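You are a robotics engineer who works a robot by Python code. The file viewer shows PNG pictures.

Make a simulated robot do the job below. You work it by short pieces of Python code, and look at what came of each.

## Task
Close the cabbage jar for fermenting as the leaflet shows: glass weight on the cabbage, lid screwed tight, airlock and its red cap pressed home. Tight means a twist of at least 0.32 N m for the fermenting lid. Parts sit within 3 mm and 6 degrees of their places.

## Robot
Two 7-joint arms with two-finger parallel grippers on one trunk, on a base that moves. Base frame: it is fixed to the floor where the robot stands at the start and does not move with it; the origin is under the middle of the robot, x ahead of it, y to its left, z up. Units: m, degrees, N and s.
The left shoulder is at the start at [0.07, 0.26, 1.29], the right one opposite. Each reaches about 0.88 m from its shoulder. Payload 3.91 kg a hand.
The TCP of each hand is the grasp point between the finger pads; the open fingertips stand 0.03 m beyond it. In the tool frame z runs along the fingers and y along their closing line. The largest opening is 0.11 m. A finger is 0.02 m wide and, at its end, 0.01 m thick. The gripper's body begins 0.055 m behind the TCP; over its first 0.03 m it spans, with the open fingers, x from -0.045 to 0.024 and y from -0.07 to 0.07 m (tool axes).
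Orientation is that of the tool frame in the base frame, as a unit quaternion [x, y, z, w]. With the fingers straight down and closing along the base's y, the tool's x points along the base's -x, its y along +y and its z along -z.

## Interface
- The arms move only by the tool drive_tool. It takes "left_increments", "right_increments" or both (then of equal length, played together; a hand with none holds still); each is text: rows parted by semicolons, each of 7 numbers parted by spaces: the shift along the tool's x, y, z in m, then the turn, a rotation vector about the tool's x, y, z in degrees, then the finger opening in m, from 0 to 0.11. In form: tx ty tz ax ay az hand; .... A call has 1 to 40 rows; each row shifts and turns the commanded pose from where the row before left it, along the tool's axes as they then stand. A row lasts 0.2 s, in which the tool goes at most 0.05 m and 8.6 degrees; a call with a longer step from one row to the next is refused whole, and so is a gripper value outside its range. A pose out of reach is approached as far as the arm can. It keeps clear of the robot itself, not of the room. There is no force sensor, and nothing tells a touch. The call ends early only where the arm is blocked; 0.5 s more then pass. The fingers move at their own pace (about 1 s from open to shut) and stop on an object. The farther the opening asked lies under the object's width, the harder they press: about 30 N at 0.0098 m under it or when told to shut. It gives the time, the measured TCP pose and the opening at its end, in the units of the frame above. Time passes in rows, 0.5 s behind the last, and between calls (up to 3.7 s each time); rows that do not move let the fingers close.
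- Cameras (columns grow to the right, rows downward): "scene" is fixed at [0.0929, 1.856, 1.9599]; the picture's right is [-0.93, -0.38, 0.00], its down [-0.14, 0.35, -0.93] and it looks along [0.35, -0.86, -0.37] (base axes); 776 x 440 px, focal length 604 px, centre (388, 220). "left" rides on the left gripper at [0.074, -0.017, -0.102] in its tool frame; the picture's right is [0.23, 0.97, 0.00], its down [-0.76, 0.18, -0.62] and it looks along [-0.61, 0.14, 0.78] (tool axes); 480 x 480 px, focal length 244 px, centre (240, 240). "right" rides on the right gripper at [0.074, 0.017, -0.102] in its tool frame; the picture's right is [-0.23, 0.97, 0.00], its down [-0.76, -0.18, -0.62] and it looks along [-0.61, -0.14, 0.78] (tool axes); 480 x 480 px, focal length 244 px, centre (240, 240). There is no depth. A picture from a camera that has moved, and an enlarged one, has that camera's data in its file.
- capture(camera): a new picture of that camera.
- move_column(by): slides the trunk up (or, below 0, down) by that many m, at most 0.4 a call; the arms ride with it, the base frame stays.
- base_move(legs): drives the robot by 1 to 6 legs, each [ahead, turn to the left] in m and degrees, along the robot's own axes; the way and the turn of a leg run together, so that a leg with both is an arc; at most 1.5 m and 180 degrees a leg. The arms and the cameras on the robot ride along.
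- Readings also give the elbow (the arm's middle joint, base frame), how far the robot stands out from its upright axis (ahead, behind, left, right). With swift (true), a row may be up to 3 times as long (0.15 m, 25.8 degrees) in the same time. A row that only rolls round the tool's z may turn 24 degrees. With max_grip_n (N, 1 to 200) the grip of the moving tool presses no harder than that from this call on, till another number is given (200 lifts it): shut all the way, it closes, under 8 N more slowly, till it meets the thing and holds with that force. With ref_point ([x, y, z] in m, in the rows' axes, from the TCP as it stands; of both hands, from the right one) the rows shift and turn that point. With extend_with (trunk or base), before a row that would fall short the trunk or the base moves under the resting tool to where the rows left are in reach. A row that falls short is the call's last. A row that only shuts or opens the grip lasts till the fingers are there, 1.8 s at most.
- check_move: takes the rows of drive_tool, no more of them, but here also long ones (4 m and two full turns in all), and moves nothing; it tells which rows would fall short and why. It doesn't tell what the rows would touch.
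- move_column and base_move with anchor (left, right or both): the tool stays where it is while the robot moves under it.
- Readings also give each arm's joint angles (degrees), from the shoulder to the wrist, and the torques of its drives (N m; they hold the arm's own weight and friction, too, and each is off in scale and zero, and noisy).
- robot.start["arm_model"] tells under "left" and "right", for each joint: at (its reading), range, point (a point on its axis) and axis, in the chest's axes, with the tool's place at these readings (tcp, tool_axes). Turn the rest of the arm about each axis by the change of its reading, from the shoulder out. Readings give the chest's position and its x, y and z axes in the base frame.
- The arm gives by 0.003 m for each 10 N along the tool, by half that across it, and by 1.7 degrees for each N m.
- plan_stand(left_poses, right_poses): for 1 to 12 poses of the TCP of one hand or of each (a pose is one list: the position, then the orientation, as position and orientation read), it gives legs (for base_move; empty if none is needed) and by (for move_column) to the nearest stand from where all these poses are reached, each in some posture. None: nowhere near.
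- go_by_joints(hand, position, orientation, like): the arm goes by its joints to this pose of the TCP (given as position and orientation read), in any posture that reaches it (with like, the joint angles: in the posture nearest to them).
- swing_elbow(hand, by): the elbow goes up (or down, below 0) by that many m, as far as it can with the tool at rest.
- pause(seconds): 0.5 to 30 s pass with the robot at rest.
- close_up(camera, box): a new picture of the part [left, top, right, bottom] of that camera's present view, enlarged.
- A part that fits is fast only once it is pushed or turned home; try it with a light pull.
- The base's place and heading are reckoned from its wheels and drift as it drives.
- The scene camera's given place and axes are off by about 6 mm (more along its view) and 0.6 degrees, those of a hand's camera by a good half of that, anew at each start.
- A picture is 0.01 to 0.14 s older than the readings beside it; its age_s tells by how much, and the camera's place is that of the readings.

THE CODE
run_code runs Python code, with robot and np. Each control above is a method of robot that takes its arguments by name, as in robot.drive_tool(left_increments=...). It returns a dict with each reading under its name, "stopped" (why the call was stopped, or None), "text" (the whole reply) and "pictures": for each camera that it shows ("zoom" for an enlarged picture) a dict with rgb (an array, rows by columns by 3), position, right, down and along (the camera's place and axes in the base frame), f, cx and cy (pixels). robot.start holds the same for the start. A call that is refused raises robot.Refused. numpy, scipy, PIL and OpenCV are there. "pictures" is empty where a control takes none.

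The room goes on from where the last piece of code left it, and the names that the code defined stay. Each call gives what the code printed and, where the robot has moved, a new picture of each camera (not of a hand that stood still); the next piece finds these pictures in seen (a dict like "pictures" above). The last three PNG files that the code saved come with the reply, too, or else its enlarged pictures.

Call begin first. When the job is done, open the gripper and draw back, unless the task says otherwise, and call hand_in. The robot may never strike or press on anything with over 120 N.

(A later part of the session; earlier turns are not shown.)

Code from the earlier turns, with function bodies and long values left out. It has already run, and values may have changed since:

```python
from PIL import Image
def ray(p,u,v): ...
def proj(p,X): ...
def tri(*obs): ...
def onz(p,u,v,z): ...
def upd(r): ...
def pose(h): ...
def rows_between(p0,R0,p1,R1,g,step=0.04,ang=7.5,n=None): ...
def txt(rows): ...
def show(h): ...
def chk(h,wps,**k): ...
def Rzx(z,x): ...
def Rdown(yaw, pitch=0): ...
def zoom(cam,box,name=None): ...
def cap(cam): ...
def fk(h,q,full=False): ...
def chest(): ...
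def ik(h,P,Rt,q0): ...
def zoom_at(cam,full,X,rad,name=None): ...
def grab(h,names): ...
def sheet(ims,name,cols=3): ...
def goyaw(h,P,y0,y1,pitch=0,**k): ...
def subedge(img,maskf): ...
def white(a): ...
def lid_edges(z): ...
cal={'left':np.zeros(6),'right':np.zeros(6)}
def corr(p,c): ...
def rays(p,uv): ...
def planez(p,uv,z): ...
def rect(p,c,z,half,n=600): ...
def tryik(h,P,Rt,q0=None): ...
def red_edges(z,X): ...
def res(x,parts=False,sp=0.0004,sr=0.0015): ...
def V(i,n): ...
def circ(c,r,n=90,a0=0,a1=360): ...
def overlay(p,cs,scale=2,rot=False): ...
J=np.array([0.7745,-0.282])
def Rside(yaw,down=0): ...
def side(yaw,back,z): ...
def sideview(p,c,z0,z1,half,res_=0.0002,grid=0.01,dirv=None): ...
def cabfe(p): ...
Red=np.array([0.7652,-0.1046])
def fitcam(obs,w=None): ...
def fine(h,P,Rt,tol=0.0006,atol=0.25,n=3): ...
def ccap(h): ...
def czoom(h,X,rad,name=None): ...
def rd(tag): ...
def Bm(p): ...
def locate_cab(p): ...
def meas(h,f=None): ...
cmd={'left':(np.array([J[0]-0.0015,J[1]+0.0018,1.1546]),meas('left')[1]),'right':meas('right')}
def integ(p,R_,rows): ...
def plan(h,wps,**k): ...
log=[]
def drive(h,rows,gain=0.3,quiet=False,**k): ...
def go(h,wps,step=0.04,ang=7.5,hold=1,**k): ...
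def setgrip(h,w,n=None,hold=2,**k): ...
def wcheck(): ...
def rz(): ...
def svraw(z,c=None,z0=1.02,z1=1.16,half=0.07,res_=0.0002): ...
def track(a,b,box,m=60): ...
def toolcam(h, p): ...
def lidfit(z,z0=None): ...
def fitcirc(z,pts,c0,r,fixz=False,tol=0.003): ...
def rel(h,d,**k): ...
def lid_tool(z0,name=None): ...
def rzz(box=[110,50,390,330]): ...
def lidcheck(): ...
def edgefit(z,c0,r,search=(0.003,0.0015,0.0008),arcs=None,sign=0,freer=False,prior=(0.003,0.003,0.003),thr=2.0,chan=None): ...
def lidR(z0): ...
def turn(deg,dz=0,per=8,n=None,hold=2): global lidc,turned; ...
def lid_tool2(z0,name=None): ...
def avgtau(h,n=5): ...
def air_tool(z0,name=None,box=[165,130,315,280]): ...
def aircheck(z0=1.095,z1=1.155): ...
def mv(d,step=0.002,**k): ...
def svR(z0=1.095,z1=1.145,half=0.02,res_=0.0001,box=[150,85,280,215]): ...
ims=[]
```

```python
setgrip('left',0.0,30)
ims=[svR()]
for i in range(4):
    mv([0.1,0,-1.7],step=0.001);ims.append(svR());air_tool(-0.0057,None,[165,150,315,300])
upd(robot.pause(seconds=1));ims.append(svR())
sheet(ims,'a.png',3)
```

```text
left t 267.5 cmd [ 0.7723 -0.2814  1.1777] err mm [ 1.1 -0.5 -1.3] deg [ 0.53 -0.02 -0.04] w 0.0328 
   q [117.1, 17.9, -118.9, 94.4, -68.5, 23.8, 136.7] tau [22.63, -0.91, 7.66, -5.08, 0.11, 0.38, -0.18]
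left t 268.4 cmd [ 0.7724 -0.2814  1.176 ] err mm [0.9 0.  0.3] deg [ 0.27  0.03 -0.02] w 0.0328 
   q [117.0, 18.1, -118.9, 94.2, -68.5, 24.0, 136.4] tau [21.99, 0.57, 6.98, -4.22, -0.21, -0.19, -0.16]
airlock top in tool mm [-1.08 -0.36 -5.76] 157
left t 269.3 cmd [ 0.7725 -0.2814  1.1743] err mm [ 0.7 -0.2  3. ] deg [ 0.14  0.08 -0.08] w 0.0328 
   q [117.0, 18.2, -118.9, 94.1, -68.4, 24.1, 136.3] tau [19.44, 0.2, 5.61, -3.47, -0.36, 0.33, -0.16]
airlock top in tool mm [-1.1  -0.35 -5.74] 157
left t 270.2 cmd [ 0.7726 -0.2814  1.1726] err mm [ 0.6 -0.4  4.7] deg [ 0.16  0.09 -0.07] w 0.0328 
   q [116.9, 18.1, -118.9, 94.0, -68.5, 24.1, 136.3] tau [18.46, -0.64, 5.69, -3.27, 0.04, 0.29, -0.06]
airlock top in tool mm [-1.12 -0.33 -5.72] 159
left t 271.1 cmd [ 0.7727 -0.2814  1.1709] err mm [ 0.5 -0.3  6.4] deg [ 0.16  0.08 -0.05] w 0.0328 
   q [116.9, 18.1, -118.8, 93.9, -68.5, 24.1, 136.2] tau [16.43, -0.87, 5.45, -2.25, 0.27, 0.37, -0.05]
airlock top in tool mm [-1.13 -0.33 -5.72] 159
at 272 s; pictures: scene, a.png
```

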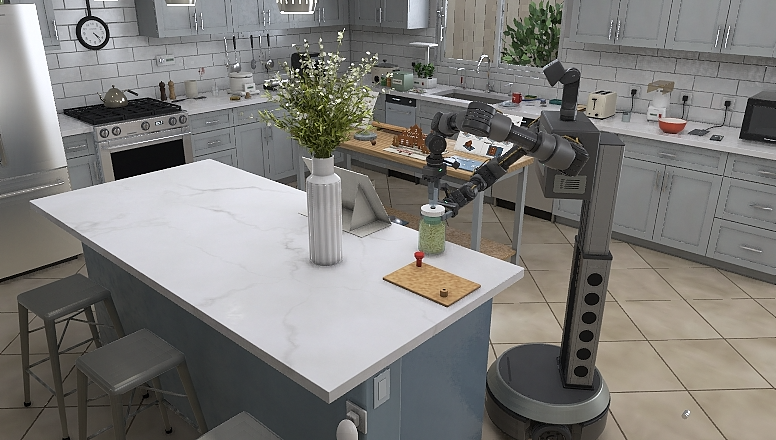

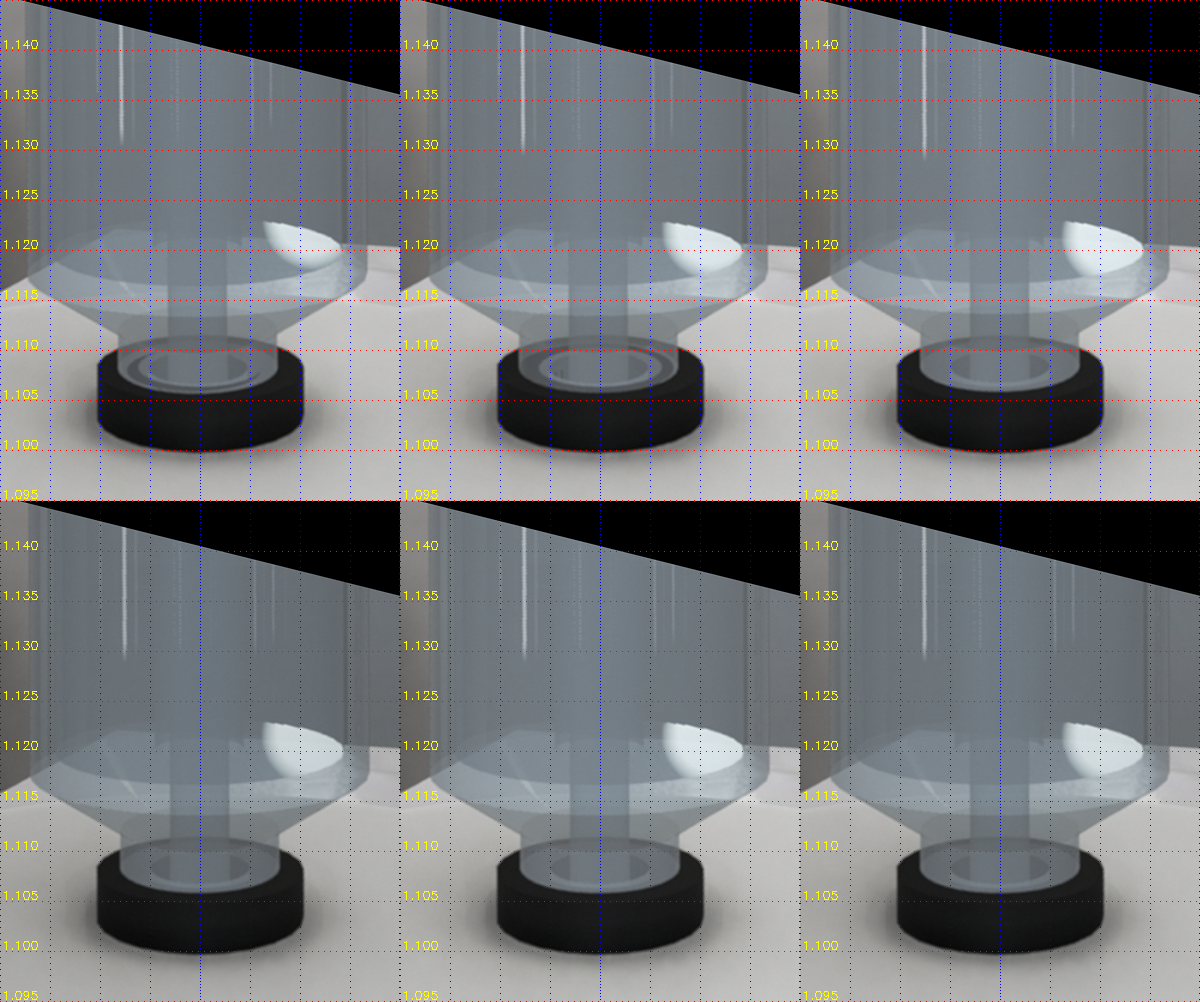

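```python
ims=[svR()]
mv([0.3,0,6.1],step=0.002);ims.append(svR())
mv([0,0,0.8],step=0.002);ims.append(svR())
mv([0,0,0.7],step=0.002);ims.append(svR())
print(avgtau('left',2)[0])
sheet(ims,'a.png',2)
```

```text
left t 273.4 cmd [ 0.773  -0.2814  1.177 ] err mm [ 0.3 -0.2  0.4] deg [0.14 0.1  0.02] w 0.0327 
   q [116.9, 18.1, -118.7, 94.2, -68.6, 24.1, 136.4] tau [22.4, -0.57, 8.04, -4.45, 0.05, 0.34, -0.14]
left t 274.1 cmd [ 0.773  -0.2814  1.1778] err mm [ 0.3 -0.3 -0.4] deg [0.15 0.1  0.02] w 0.0327 
   q [116.9, 18.1, -118.7, 94.2, -68.6, 24.0, 136.4] tau [22.84, -0.41, 7.96, -4.36, 0.01, 0.24, -0.13]
left t 274.8 cmd [ 0.773  -0.2814  1.1785] err mm [ 0.5  0.8 -1.7] deg [ 0.11  0.22 -0.04] w 0.0327 
   q [116.9, 18.1, -118.7, 93.9, -68.7, 24.2, 136.2] tau [25.12, 0.0, 8.53, -6.03, 0.12, -0.33, -0.17]
[25.    -0.19   8.69  -6.185  0.205 -0.43  -0.145]
at 276 s; pictures: scene, a.png
```

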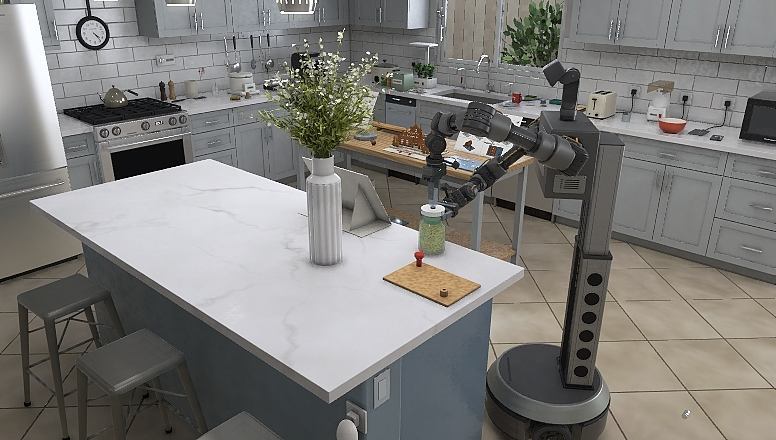

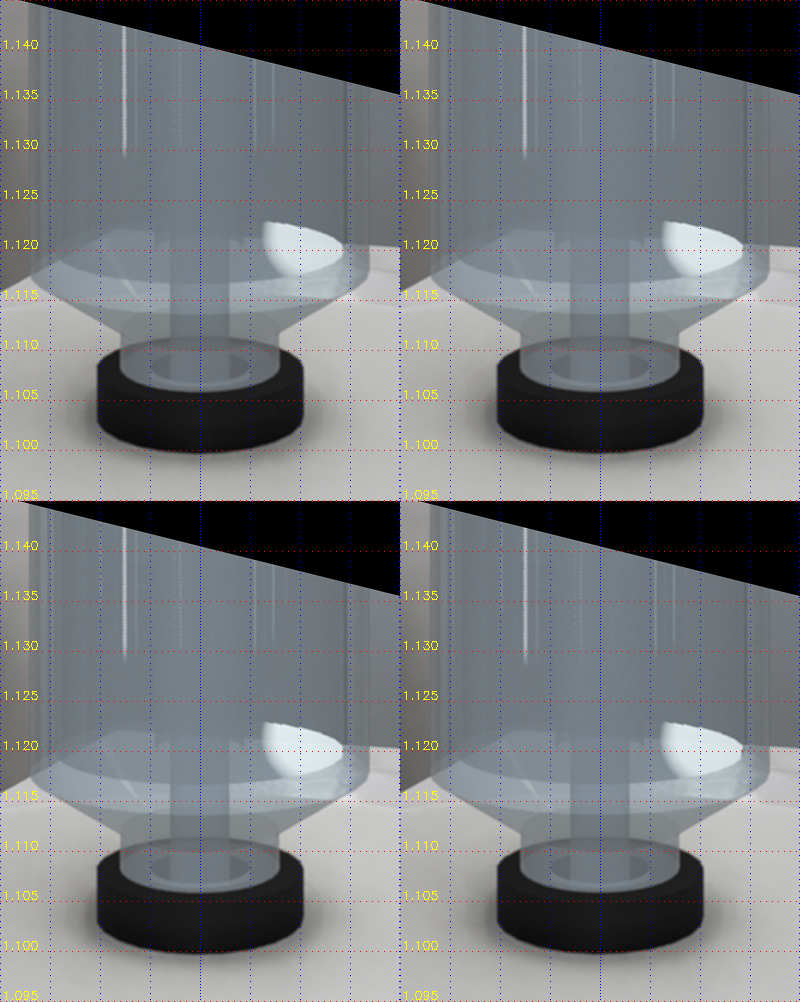

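```python
mv([0,0,-2.2],step=0.002)
setgrip('left',0.06)
mv([0,0,25],step=0.005);mv([0,0,55],step=0.015)
before=svR()
go('right',[(cmd['right'][0]+[0,0,0.0015],None)],gain=0)
setgrip('right',0.11)
go('right',[(side(80,0.06,1.073),Rside(80))],step=0.008)
go('right',[(side(80,0.13,1.075),Rside(80))],step=0.015)
go('right',[(side(80,0.125,1.16),Rside(80))],step=0.02,hold=2)
z=czoom('right',[*J,1.14],0.075);Image.fromarray(sideview(z,J,1.07,1.21,0.06,0.00015)[0]).save('a.png')
z=czoom('left',[*J,1.16],0.06);ca=edgefit(z,[*J,1.1827],0.017,search=(0.0015,0.0008,0.0005),thr=1.0,prior=(0.002,0.002,0.0005));cl=edgefit(z,[*J,1.1034],0.0468,thr=1.0,prior=(0.002,0.002,0.0005));print(ca,cl)
Image.fromarray(overlay(z,[circ(ca[0],0.017,40),circ(cl[0],0.0468)])).save('b.png')
```

```text
left t 276.7 cmd [ 0.773  -0.2814  1.1763] err mm [0.3 0.7 0.5] deg [ 0.18  0.1  -0.02] w 0.0327 
   q [116.9, 18.1, -118.7, 94.1, -68.7, 24.0, 136.3] tau [22.0, -0.14, 7.37, -3.91, 0.24, 0.3, -0.18]
left t 277.9 cmd [ 0.773  -0.2814  1.1763] err mm [-0.3 -1.3  0. ] deg [0.17 0.11 0.03] w 0.0596 
   q [116.8, 18.1, -118.6, 94.2, -68.6, 23.9, 136.5] tau [23.45, 0.15, 7.66, -4.82, -0.04, 0.03, -0.09]
left t 279.4 cmd [ 0.773  -0.2814  1.2013] err mm [ 0.1  0.1 -1.1] deg [ 0.14  0.11 -0.02] w 0.0596 
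   q [119.1, 18.1, -117.8, 93.4, -70.5, 26.4, 135.4] tau [22.53, 0.05, 7.64, -5.51, -0.06, 0.05, -0.14]
left t 280.8 cmd [ 0.773  -0.2814  1.2563] err mm [ 0.6 -0.5  0.5] deg [0.18 0.06 0.01] w 0.0596 
   q [125.9, 16.5, -119.8, 91.0, -71.3, 33.9, 133.3] tau [21.66, -0.32, 7.29, -6.02, -0.08, 0.06, -0.21]
right t 281.3 cmd [ 0.7716 -0.3001  1.0716] err mm [-0.9  0.3  1. ] deg [ 0.42 -0.2  -0.03] w 0.0824 
   q [45.0, 10.9, -77.2, 87.5, 5.7, -4.8, -134.4] tau [18.07, -2.41, 6.77, 4.4, 1.43, 0.47, -0.21]
right t 282.5 cmd [ 0.7716 -0.3001  1.0716] err mm [ 0.6  0.3 -0.5] deg [-0.04 -0.4  -0.01] w 0.1098 
   q [45.1, 10.9, -77.4, 87.5, 5.5, -5.1, -134.5] tau [18.12, -3.5, 6.84, 6.21, 1.46, 0.95, -0.03]
right t 284.1 cmd [ 0.7641 -0.3411  1.073 ] err mm [1.3 0.9 1.9] deg [ 0.11 -0.34 -0.07] w 0.1098 
   q [43.6, 17.0, -77.3, 95.3, 5.8, -6.6, -134.7] tau [17.88, -1.99, 7.19, 6.33, 1.37, 0.86, 0.0]
right t 285.8 cmd [ 0.7519 -0.41    1.075 ] err mm [ 0.1  1.2 -0.9] deg [ 0.   -0.3  -0.11] w 0.1098 
   q [40.5, 27.1, -77.1, 106.0, 6.7, -6.7, -135.5] tau [16.5, 0.51, 6.95, 5.81, 1.38, 1.04, 0.01]
right t 287.3 cmd [ 0.7528 -0.4051  1.16  ] err mm [-0.4 -1.   1.2] deg [-0.15  0.19 -0.21] w 0.1098 
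   q [48.0, 27.9, -73.4, 115.6, 0.4, -18.0, -126.7] tau [17.24, -0.26, 7.6, 4.91, 1.53, 0.92, 0.01]
(array([ 0.7742, -0.2821,  1.1814]), 0.017, 171) (array([ 0.7738, -0.2821,  1.1029]), 0.0468, 163)
at 287 s; pictures: scene, right, left, a.png, b.png
```

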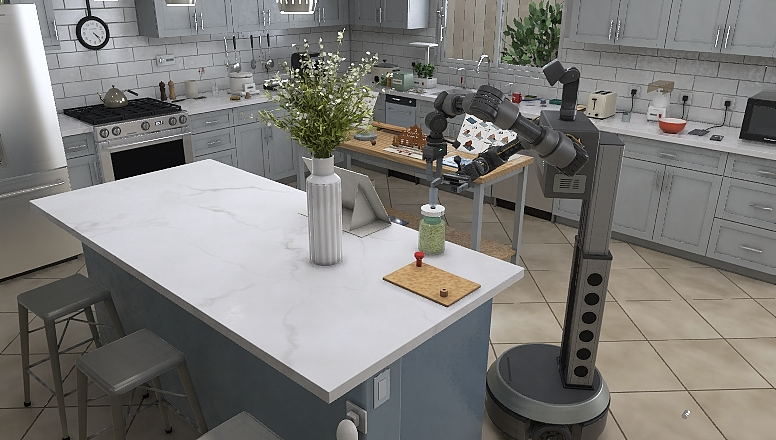

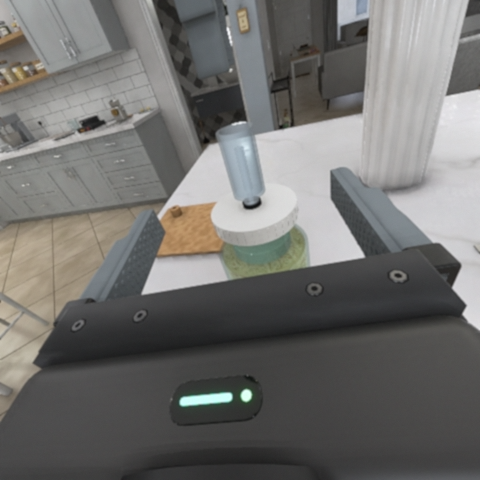

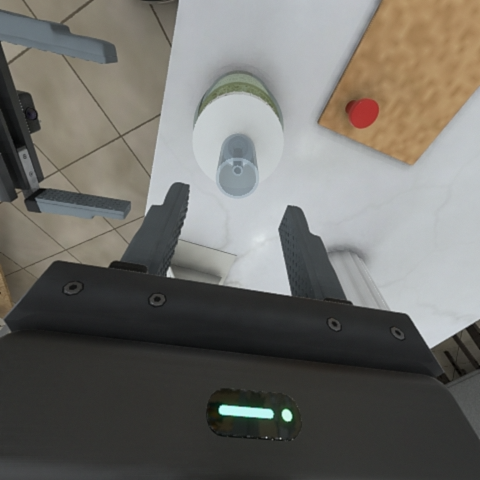

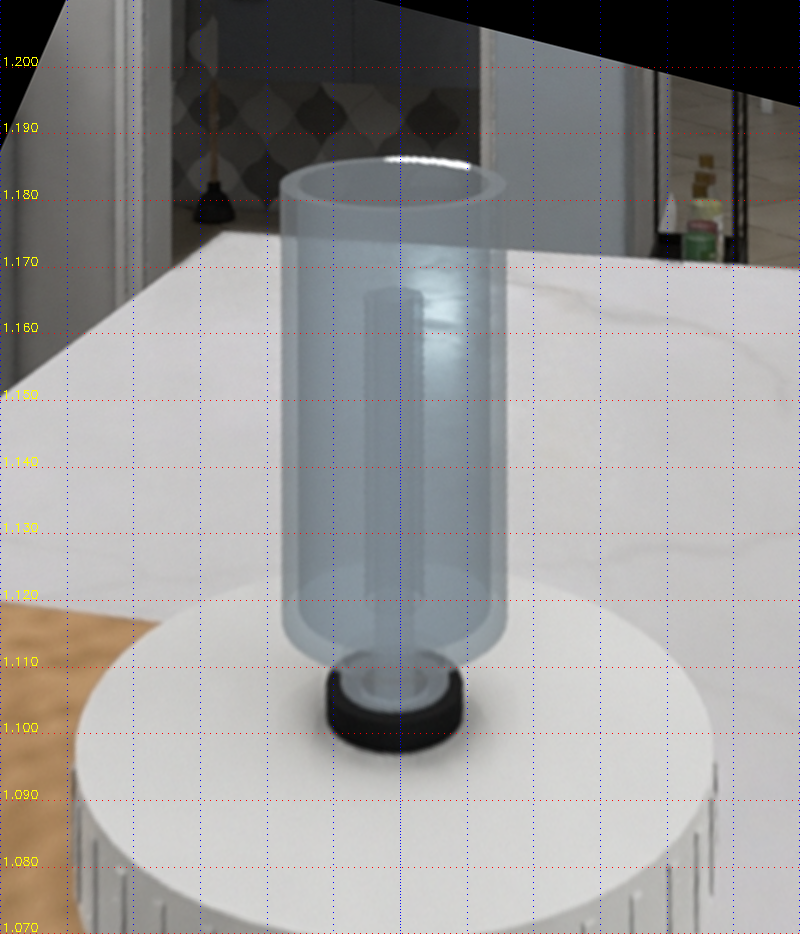

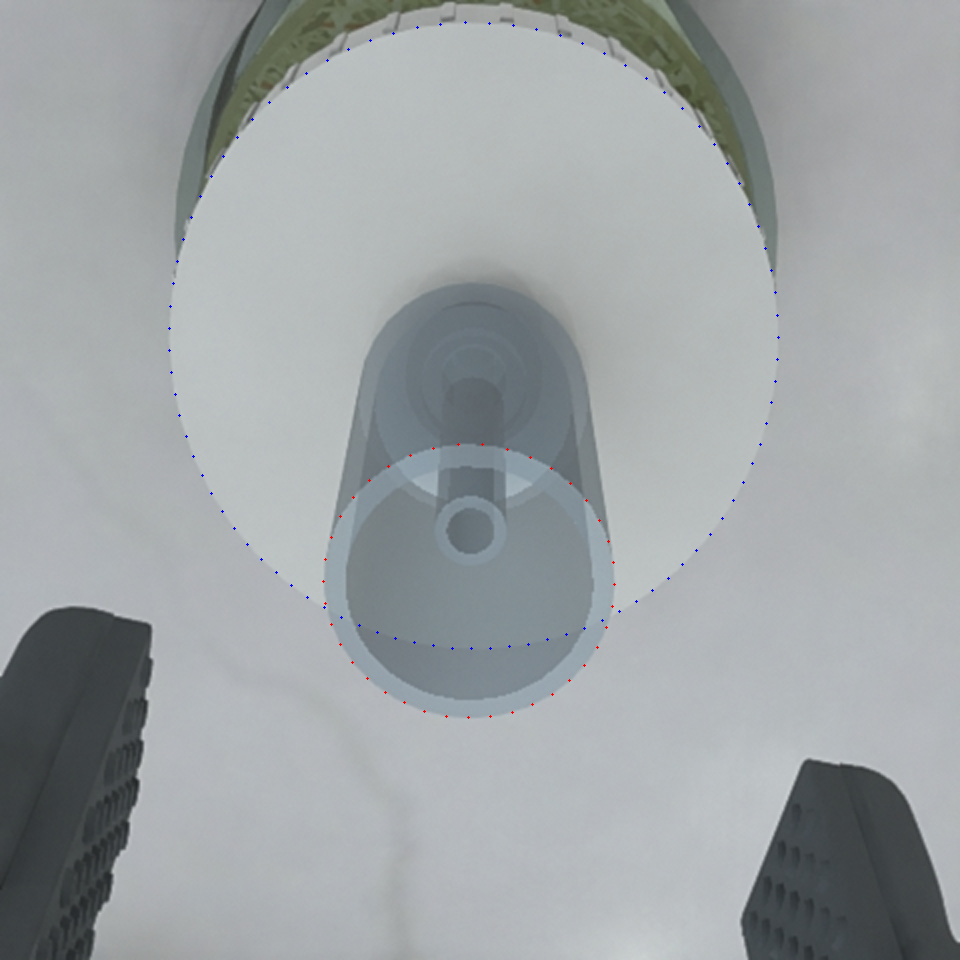

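```python
go('left',[([*Red,1.25],Rdown(-12),0.056)],step=0.025)
go('left',[([*Red,1.10],Rdown(-12))],step=0.025)
go('left',[([*Red,1.04],Rdown(-12))],step=0.012)
go('left',[([*Red,1.022],Rdown(-12))],step=0.005,hold=2)
def red_tool(z0,name=None,box=[175,130,305,260]):
    z=toolcam('left',zoom('left',box));c,r,n=edgefit(z,[0,-0.0003,z0],0.0187,search=(0.003,0.001,0.0005),arcs=[(80,280)],thr=2.0,prior=(0.003,0.003,0.0008),chan=lambda a:a[...,0]-a[...,1],sign=-1)
    if name: Image.fromarray(overlay(z,[circ(c,0.0187,60),circ(c+[0,0,0.013],0.0187,60),circ(c+[0,0,0.051],0.010,30)])).save(name)
    print('cap top in tool mm',(c*1000).round(2),n);return c
c=red_tool(0.040,'a.png')
```

```text
left t 289.6 cmd [ 0.7652 -0.1046  1.25  ] err mm [-0.   0.1 -0.1] deg [ 0.12  0.1  -0.03] w 0.0559 
   q [127.5, 27.7, -135.0, 79.5, -71.5, 36.5, 106.9] tau [22.75, -4.09, 6.42, -6.26, 0.01, -0.06, -0.04]
left t 291.4 cmd [ 0.7652 -0.1046  1.1   ] err mm [ 0.7  0.1 -0.9] deg [ 0.18  0.21 -0.04] w 0.0559 
   q [109.8, 32.3, -128.3, 82.2, -65.1, 20.0, 111.0] tau [23.79, -1.64, 7.12, -4.07, 0.0, -0.02, -0.14]
left t 293.3 cmd [ 0.7652 -0.1046  1.04  ] err mm [-0.5 -0.7  0. ] deg [ 0.1   0.13 -0.12] w 0.0559 
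   q [101.2, 33.1, -124.1, 79.7, -64.1, 13.9, 109.3] tau [24.52, -0.77, 8.37, -3.56, -0.01, 0.03, -0.11]
left t 294.6 cmd [ 0.7652 -0.1046  1.022 ] err mm [0.5 0.7 0.1] deg [ 0.16  0.19 -0.03] w 0.0559 
   q [98.9, 32.7, -124.1, 78.4, -62.8, 12.9, 108.9] tau [24.46, -0.54, 7.63, -3.43, -0.02, 0.02, -0.06]
cap top in tool mm [-0.83 -0.29 40.36] 99
at 295 s; pictures: scene, right, left, a.png
```

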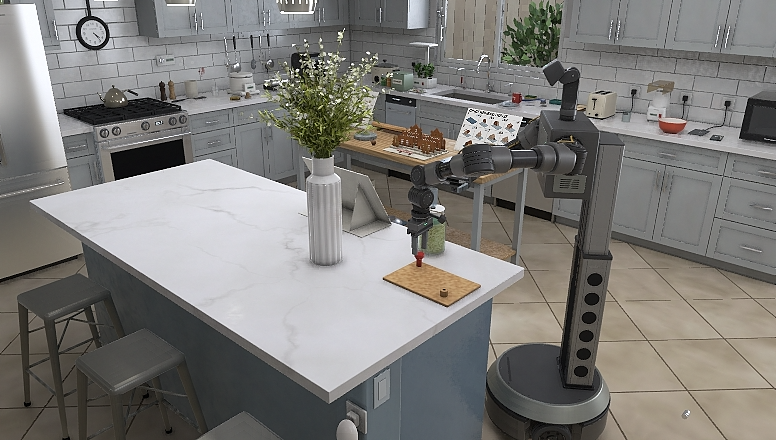

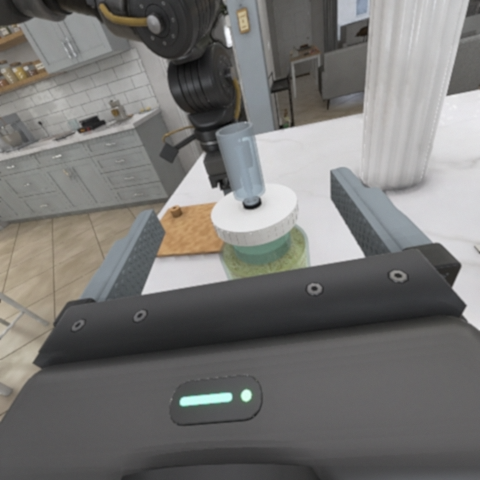

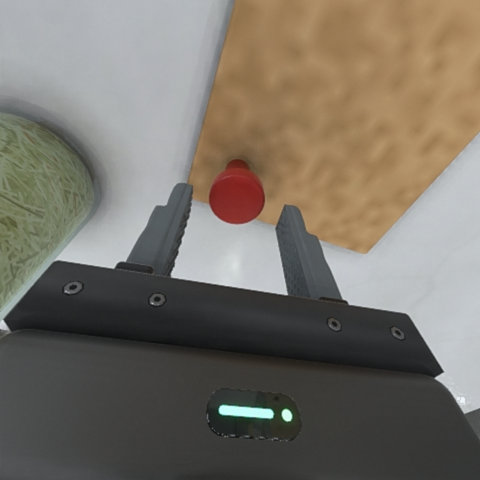

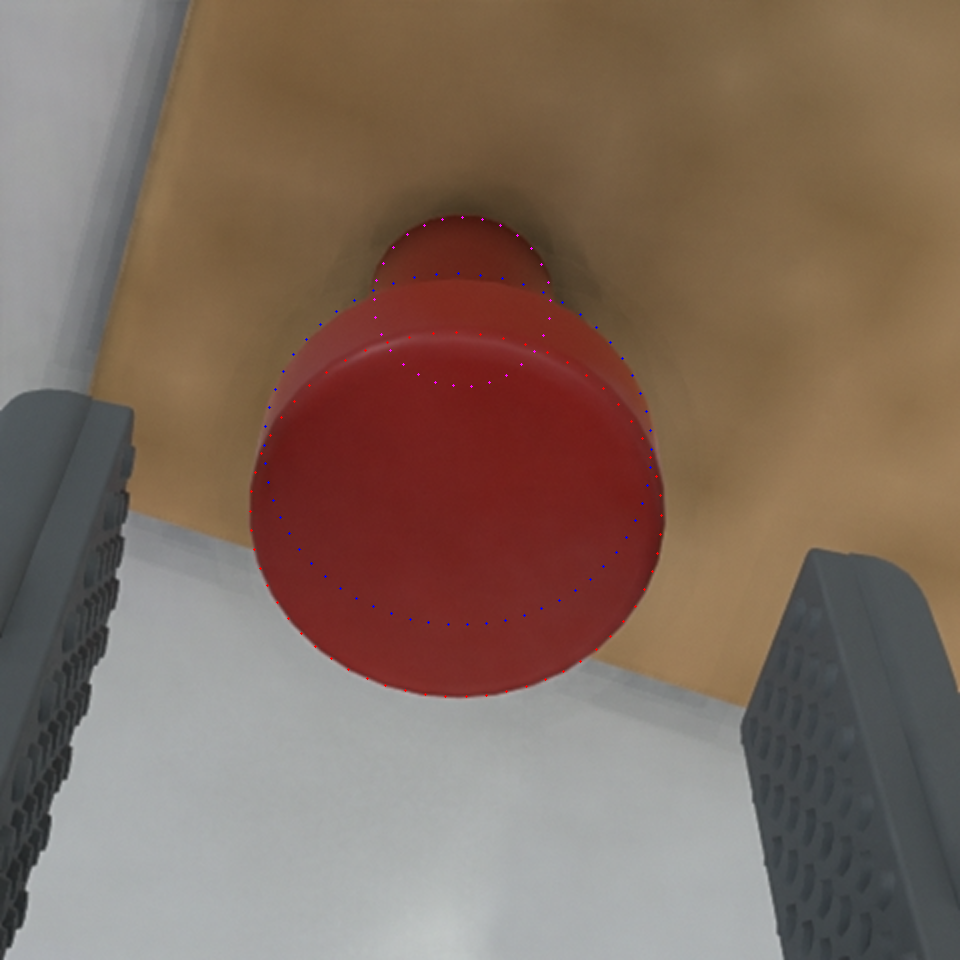

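```python
rel('left',[-0.0004,0,0.0233],step=0.004,gain=0,hold=2);c=red_tool(0.017,None,[175,150,305,280])
if abs(c[1]+0.0004)>0.0006 or abs(c[0])>0.001:
    rel('left',[c[0]*0.6,(c[1]+0.0004)*0.6,0],gain=0,hold=2);c=red_tool(0.017,None,[175,150,305,280])
setgrip('left',0.044,20)
setgrip('left',0.0,7)
c=red_tool(0.017,None,[175,150,305,280])
setgrip('left',0.0,20)
mv([0,0,12],step=0.004);mv([0,0,50],step=0.015)
cR=red_tool(0.017,'a.png',[175,150,305,280])
zoom('scene',[395,220,445,275],'b.png')
```

```text
left t 296.3 cmd [ 0.7657 -0.1044  0.9987] err mm [-0.2  0.6  0.3] deg [ 0.06  0.08 -0.01] w 0.0559 
   q [96.1, 32.4, -124.1, 76.7, -61.1, 11.7, 108.1] tau [23.63, -1.26, 7.08, -4.22, 0.03, 0.02, -0.13]
cap top in tool mm [-1.95 -0.94 17.49] 97
left t 297.0 cmd [ 0.7668 -0.105   0.9987] err mm [-0.2 -0.5  0.3] deg [ 0.11  0.11 -0.12] w 0.0559 
   q [96.0, 32.0, -124.0, 76.3, -61.1, 11.9, 108.1] tau [23.87, 0.37, 7.45, -3.39, -0.04, 0.04, -0.13]
cap top in tool mm [ 0.69  0.24 17.29] 97
left t 298.4 cmd [ 0.7668 -0.105   0.9987] err mm [-0.4  0.1  0.4] deg [0.11 0.09 0.01] w 0.044 
   q [96.1, 32.1, -124.0, 76.5, -61.2, 11.8, 108.2] tau [23.76, -1.14, 7.36, -4.1, 0.08, 0.17, -0.16]
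left t 299.8 cmd [ 0.7668 -0.105   0.9987] err mm [-0.1  0.4  0.6] deg [ 0.08  0.11 -0.03] w 0.0375 
   q [96.0, 32.0, -124.0, 76.2, -61.2, 11.9, 108.0] tau [23.97, 0.06, 7.16, -3.38, -0.01, 0.09, -0.14]
cap top in tool mm [ 0.86 -0.28 16.89] 98
left t 300.5 cmd [ 0.7668 -0.105   0.9987] err mm [-1.2 -0.6  0.1] deg [ 0.08  0.03 -0.05] w 0.0364 
   q [96.0, 32.1, -124.0, 76.5, -61.2, 11.8, 108.2] tau [24.14, -0.88, 7.09, -3.53, -0.1, 0.08, -0.09]
left t 301.8 cmd [ 0.7668 -0.105   1.0107] err mm [0.7 0.4 1.2] deg [ 0.1   0.11 -0.  ] w 0.0364 
   q [97.3, 32.3, -123.6, 76.9, -62.4, 12.4, 108.1] tau [23.66, -1.55, 7.15, -3.63, 0.01, -0.01, -0.12]
left t 303.3 cmd [ 0.7668 -0.105   1.0607] err mm [0.1 0.3 0.3] deg [ 0.14  0.12 -0.02] w 0.0364 
   q [102.5, 33.4, -121.8, 79.6, -67.5, 14.5, 108.5] tau [23.4, -1.71, 7.46, -3.27, -0.09, -0.04, -0.1]
cap top in tool mm [ 0.29 -0.19 17.59] 99
at 303 s; pictures: scene, left, a.png, b.png
```

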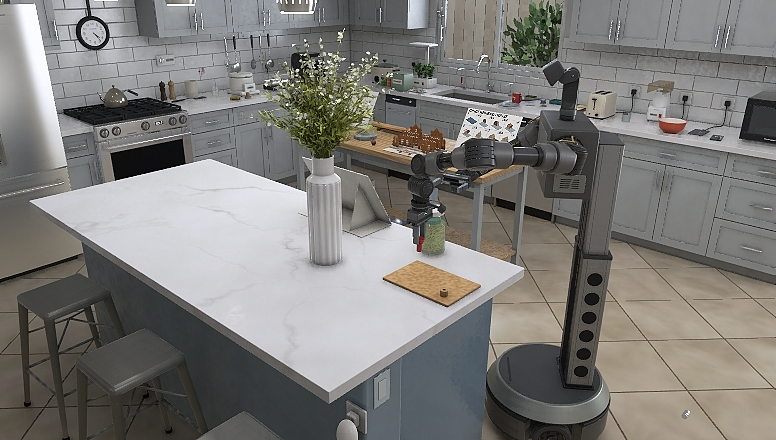

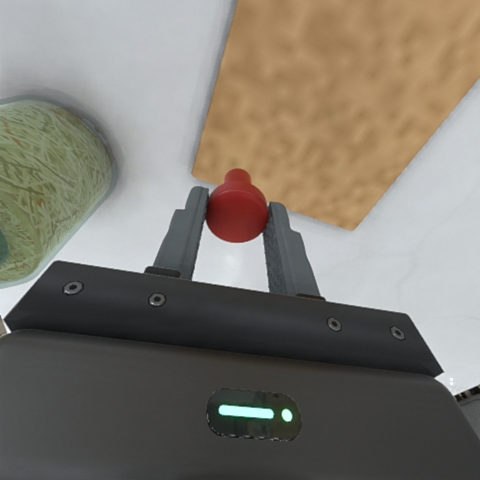

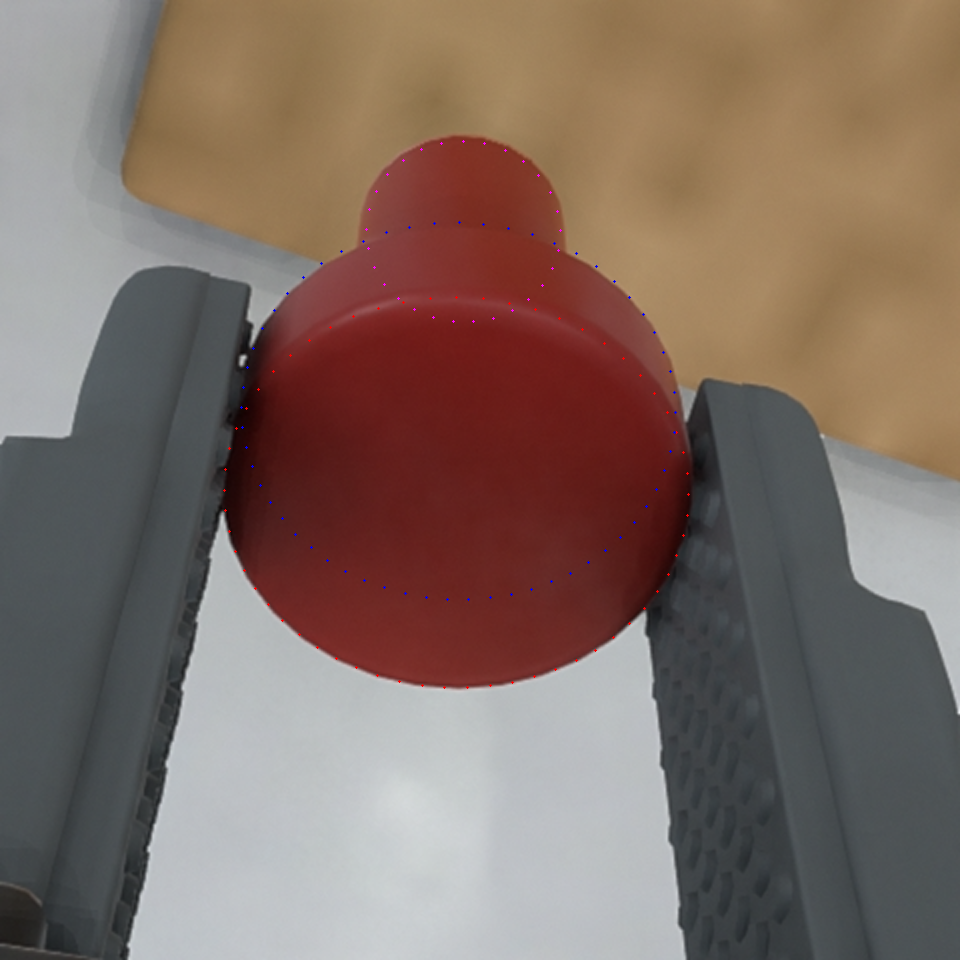

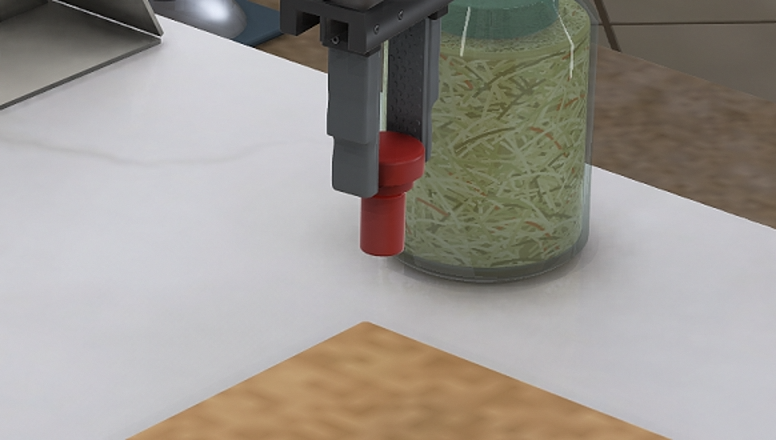

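```python
Jc=np.array([0.7743,-0.2820])
go('left',[([*Red,1.22],Rdown(-12)),([0.768,-0.17,1.28],None),([*Jc,1.28],None)],step=0.025)
go('left',[([*Jc,1.266],Rdown(-12))],step=0.004)
go('left',[([*Jc,1.257],Rdown(-12))],step=0.003,hold=2)
def capcheck():
    z=corr(zoom('right',[170,50,290,170]),cal['right'])
    Image.fromarray(sideview(z,J,1.155,1.245,0.04,0.0001,grid=0.005)[0]).save('a.png')
    zl=corr(zoom('left',[185,140,290,245]),cal['left']);Image.fromarray(zl['rgb']).resize((960,960),Image.BICUBIC).save('b.png')
    zoom('scene',[412,163,452,213],'c.png');return z,zl
zr,zl=capcheck()
```

```text
left t 307.1 cmd [ 0.7743 -0.282   1.28  ] err mm [-1.1  1.   0.9] deg [ 0.05 -0.02 -0.06] w 0.0364 
   q [129.7, 15.4, -122.2, 90.0, -70.4, 37.9, 132.5] tau [21.06, -0.11, 6.86, -6.66, 0.02, 0.12, -0.14]
left t 308.3 cmd [ 0.7743 -0.282   1.266 ] err mm [ 0.2 -0.5  0.4] deg [ 0.08 -0.07 -0.01] w 0.0364 
   q [128.1, 15.6, -121.9, 90.6, -69.7, 36.1, 133.4] tau [21.46, -0.2, 7.34, -6.4, 0.03, -0.01, -0.12]
left t 309.6 cmd [ 0.7743 -0.282   1.257 ] err mm [ 0.5 -1.1  0.3] deg [ 0.01 -0.06 -0.12] w 0.0364 
   q [127.1, 15.9, -121.7, 91.4, -69.2, 34.9, 134.1] tau [22.08, 0.11, 7.14, -5.95, 0.02, 0.05, -0.08]
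at 310 s; pictures: scene, left, a.png, b.png, c.png
```

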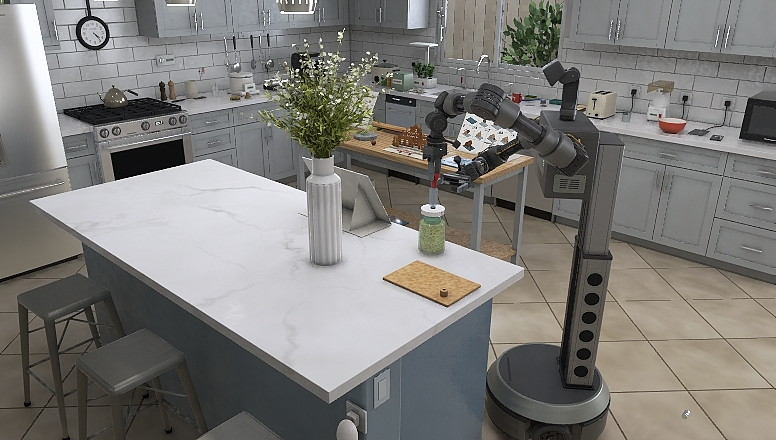

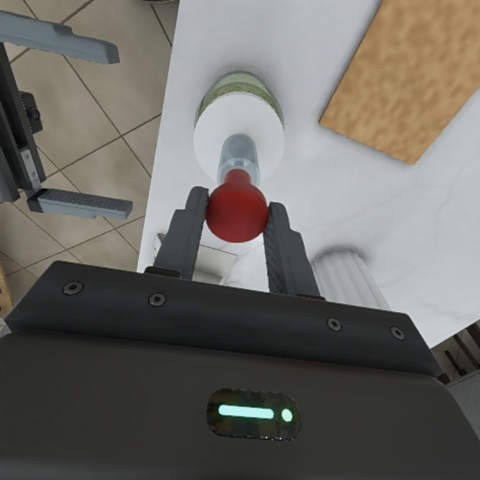

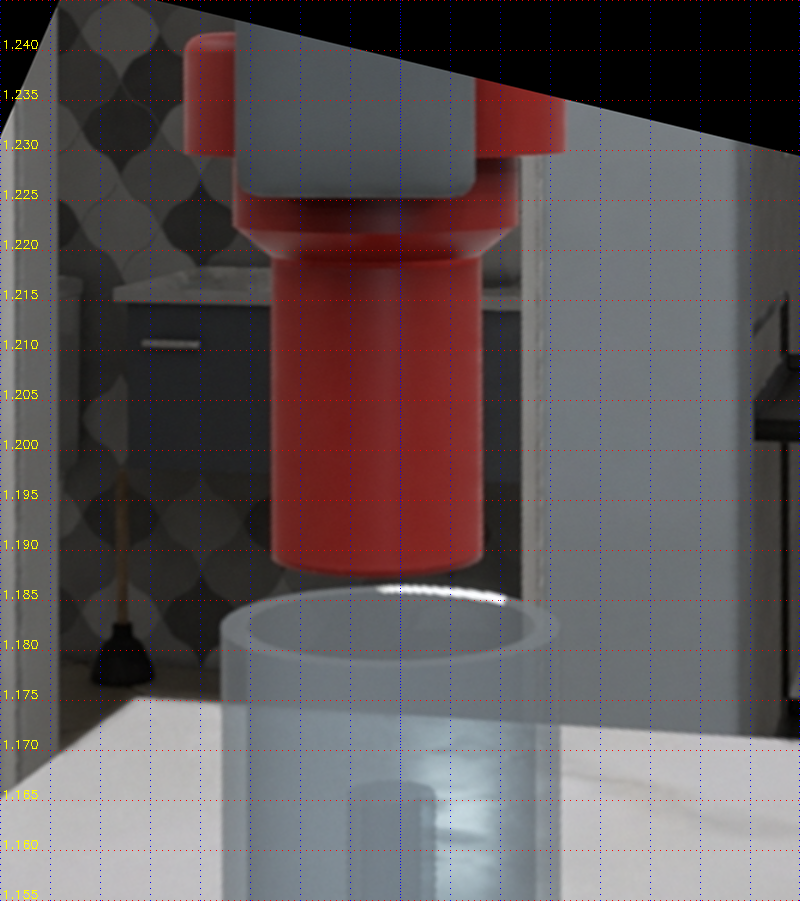

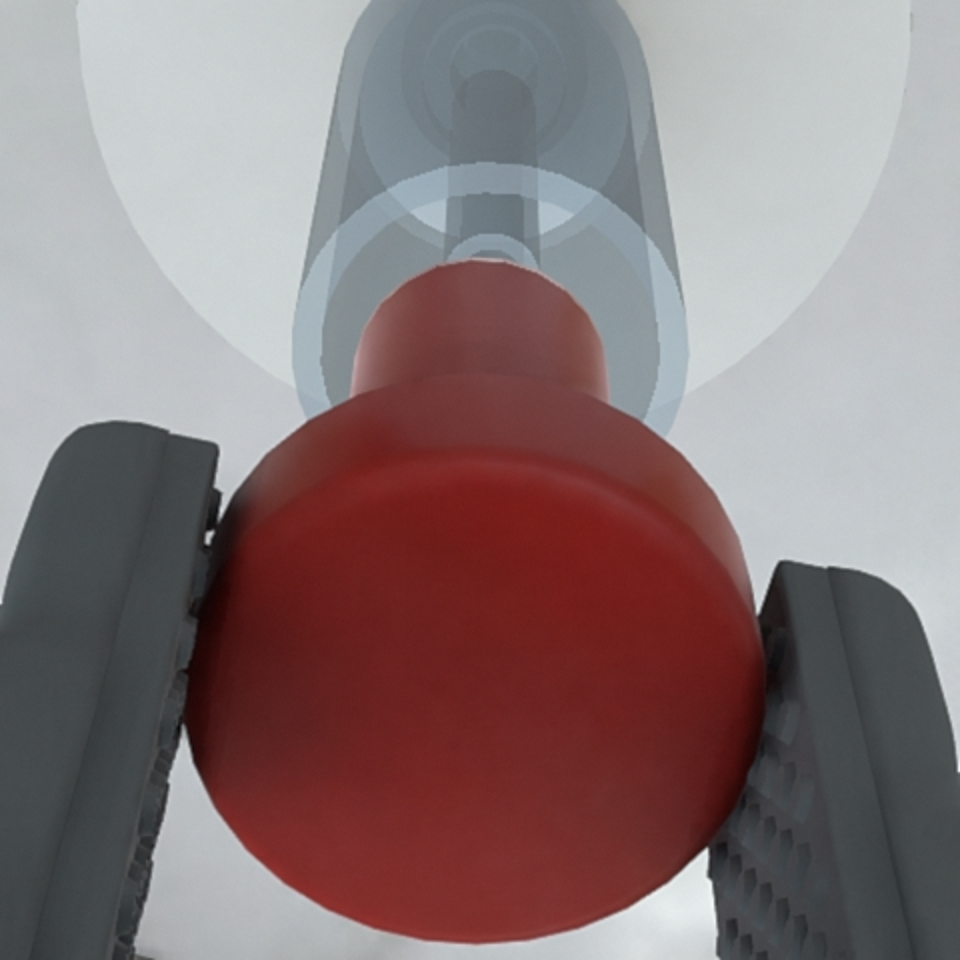

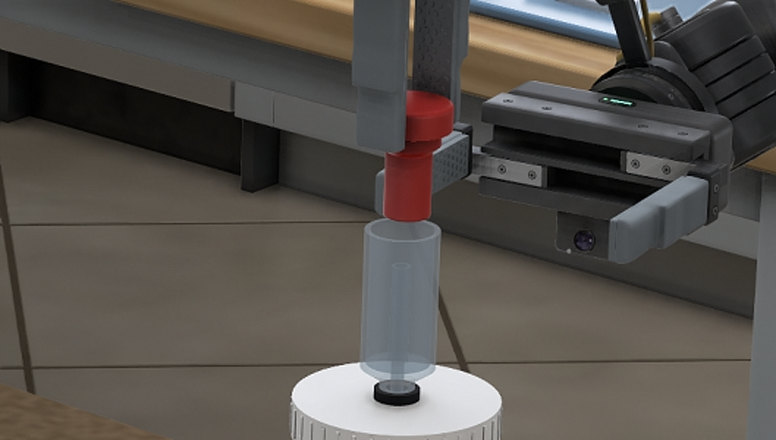

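```python
mv([1.3,0.6,-4]);mv([0,0,-15],step=0.003);zr,zl=capcheck()
```

```text
left t 310.7 cmd [ 0.7757 -0.2817  1.2531] err mm [ 0.1 -0.9 -0. ] deg [ 0.02 -0.02 -0.09] w 0.0364 
   q [126.6, 15.9, -121.8, 91.2, -69.1, 34.5, 134.1] tau [21.88, 0.48, 6.56, -5.8, -0.03, 0.08, -0.14]
left t 312.2 cmd [ 0.7757 -0.2817  1.2381] err mm [ 0.7 -0.3 -0.1] deg [ 0.04 -0.03  0.03] w 0.0364 
   q [125.0, 16.2, -121.6, 91.9, -68.4, 32.6, 134.8] tau [22.21, 0.24, 7.16, -5.86, -0.04, 0.13, -0.16]
at 312 s; pictures: scene, left, a.png, b.png, c.png
```

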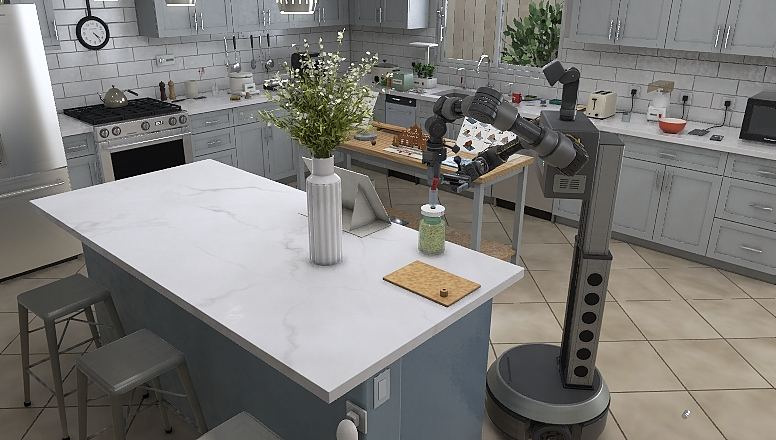

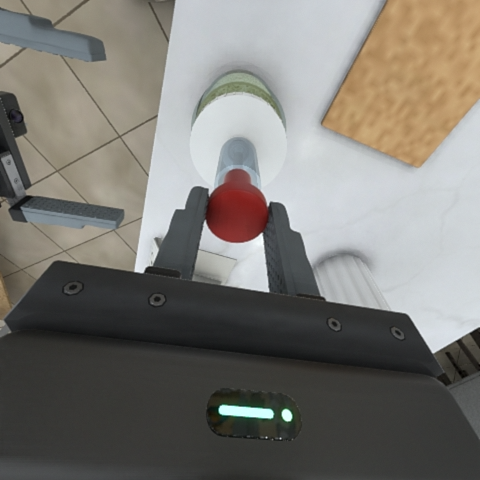

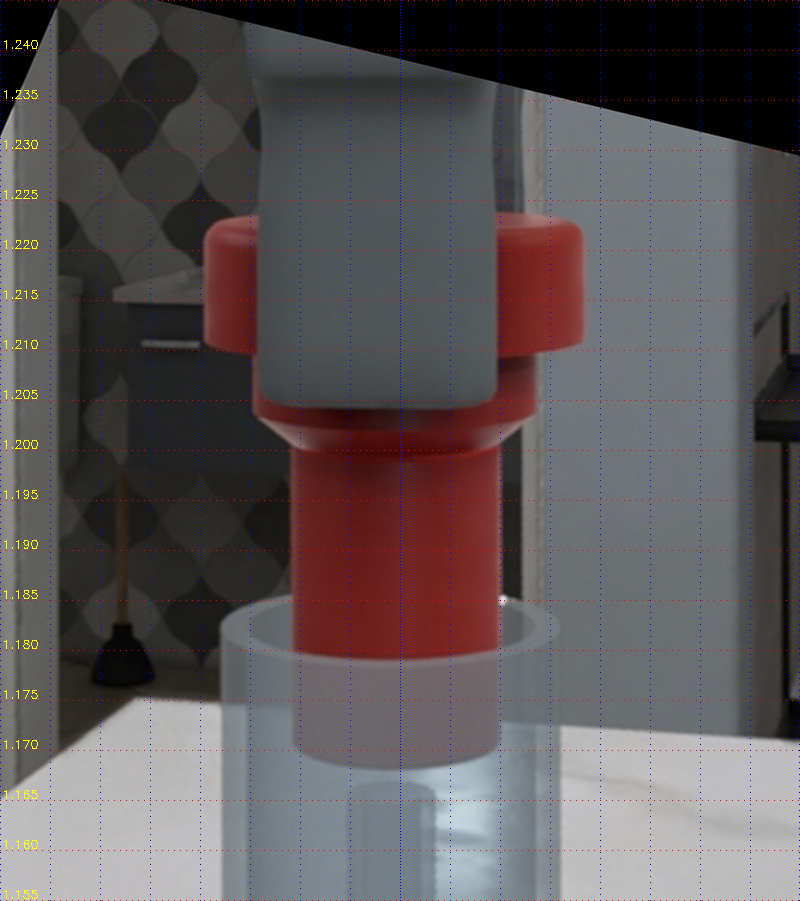

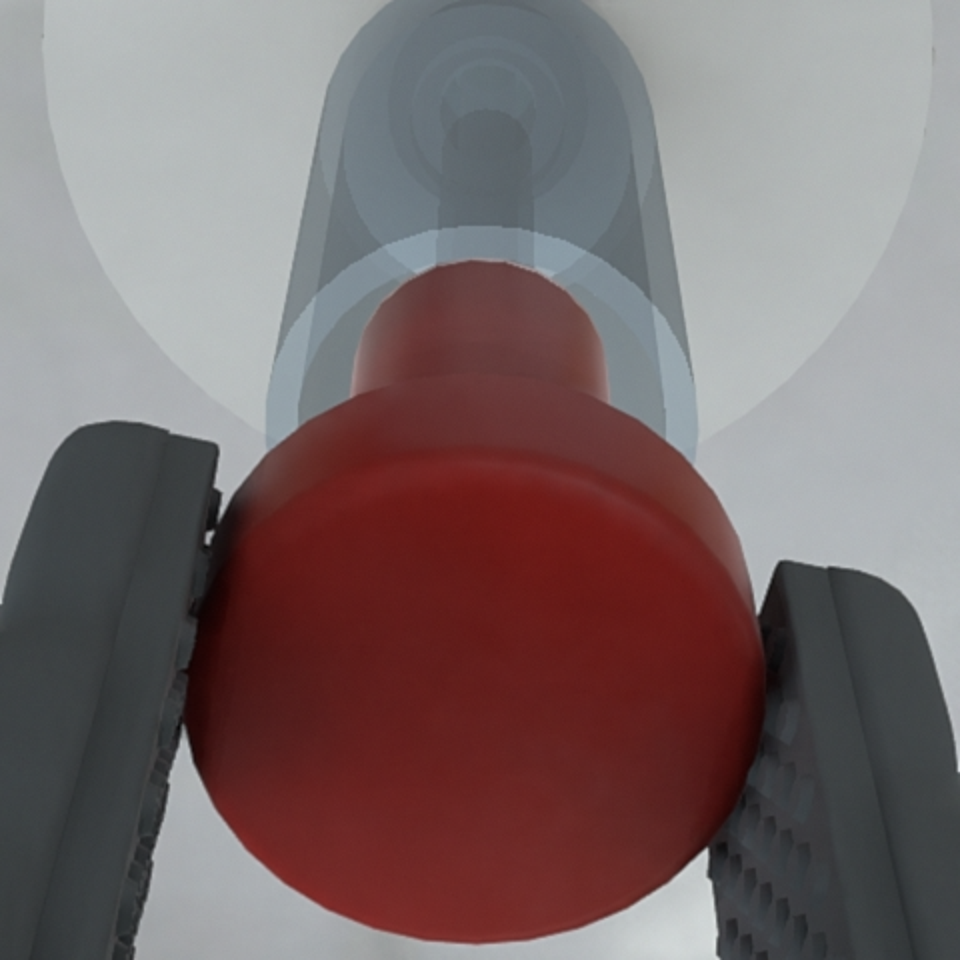

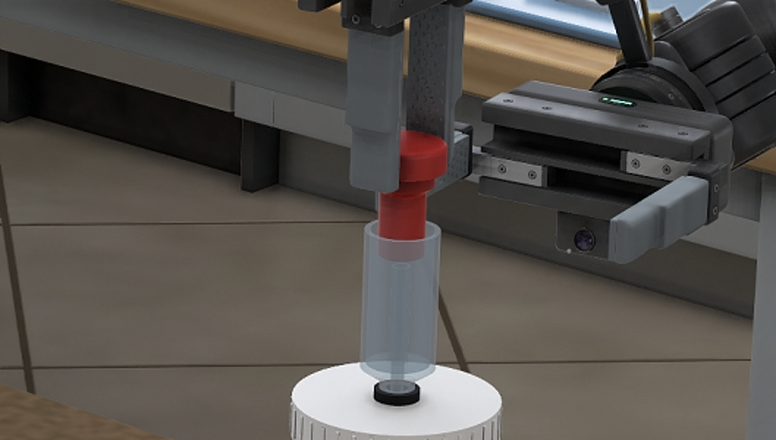

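```python
mv([-0.4,0,-8],step=0.002)
if log[-1][3][2]<0.002: mv([0,0,-9],step=0.002)
zr,zl=capcheck()
```

```text
left t 313.7 cmd [ 0.7753 -0.2817  1.2301] err mm [-0.6 -0.4 -0.3] deg [ 0.04 -0.03 -0.01] w 0.0364 
   q [124.7, 16.3, -122.6, 92.9, -66.8, 31.9, 135.9] tau [22.06, -0.08, 7.21, -6.05, 0.04, 0.02, -0.13]
left t 315.2 cmd [ 0.7753 -0.2817  1.2211] err mm [-0.2  0.6  0.4] deg [ 0.04 -0.04  0.  ] w 0.0364 
   q [123.7, 16.5, -122.6, 93.3, -66.4, 30.8, 136.2] tau [22.79, 0.58, 7.18, -6.07, -0.02, 0.11, -0.1]
at 315 s; pictures: scene, left, a.png, b.png, c.png
```

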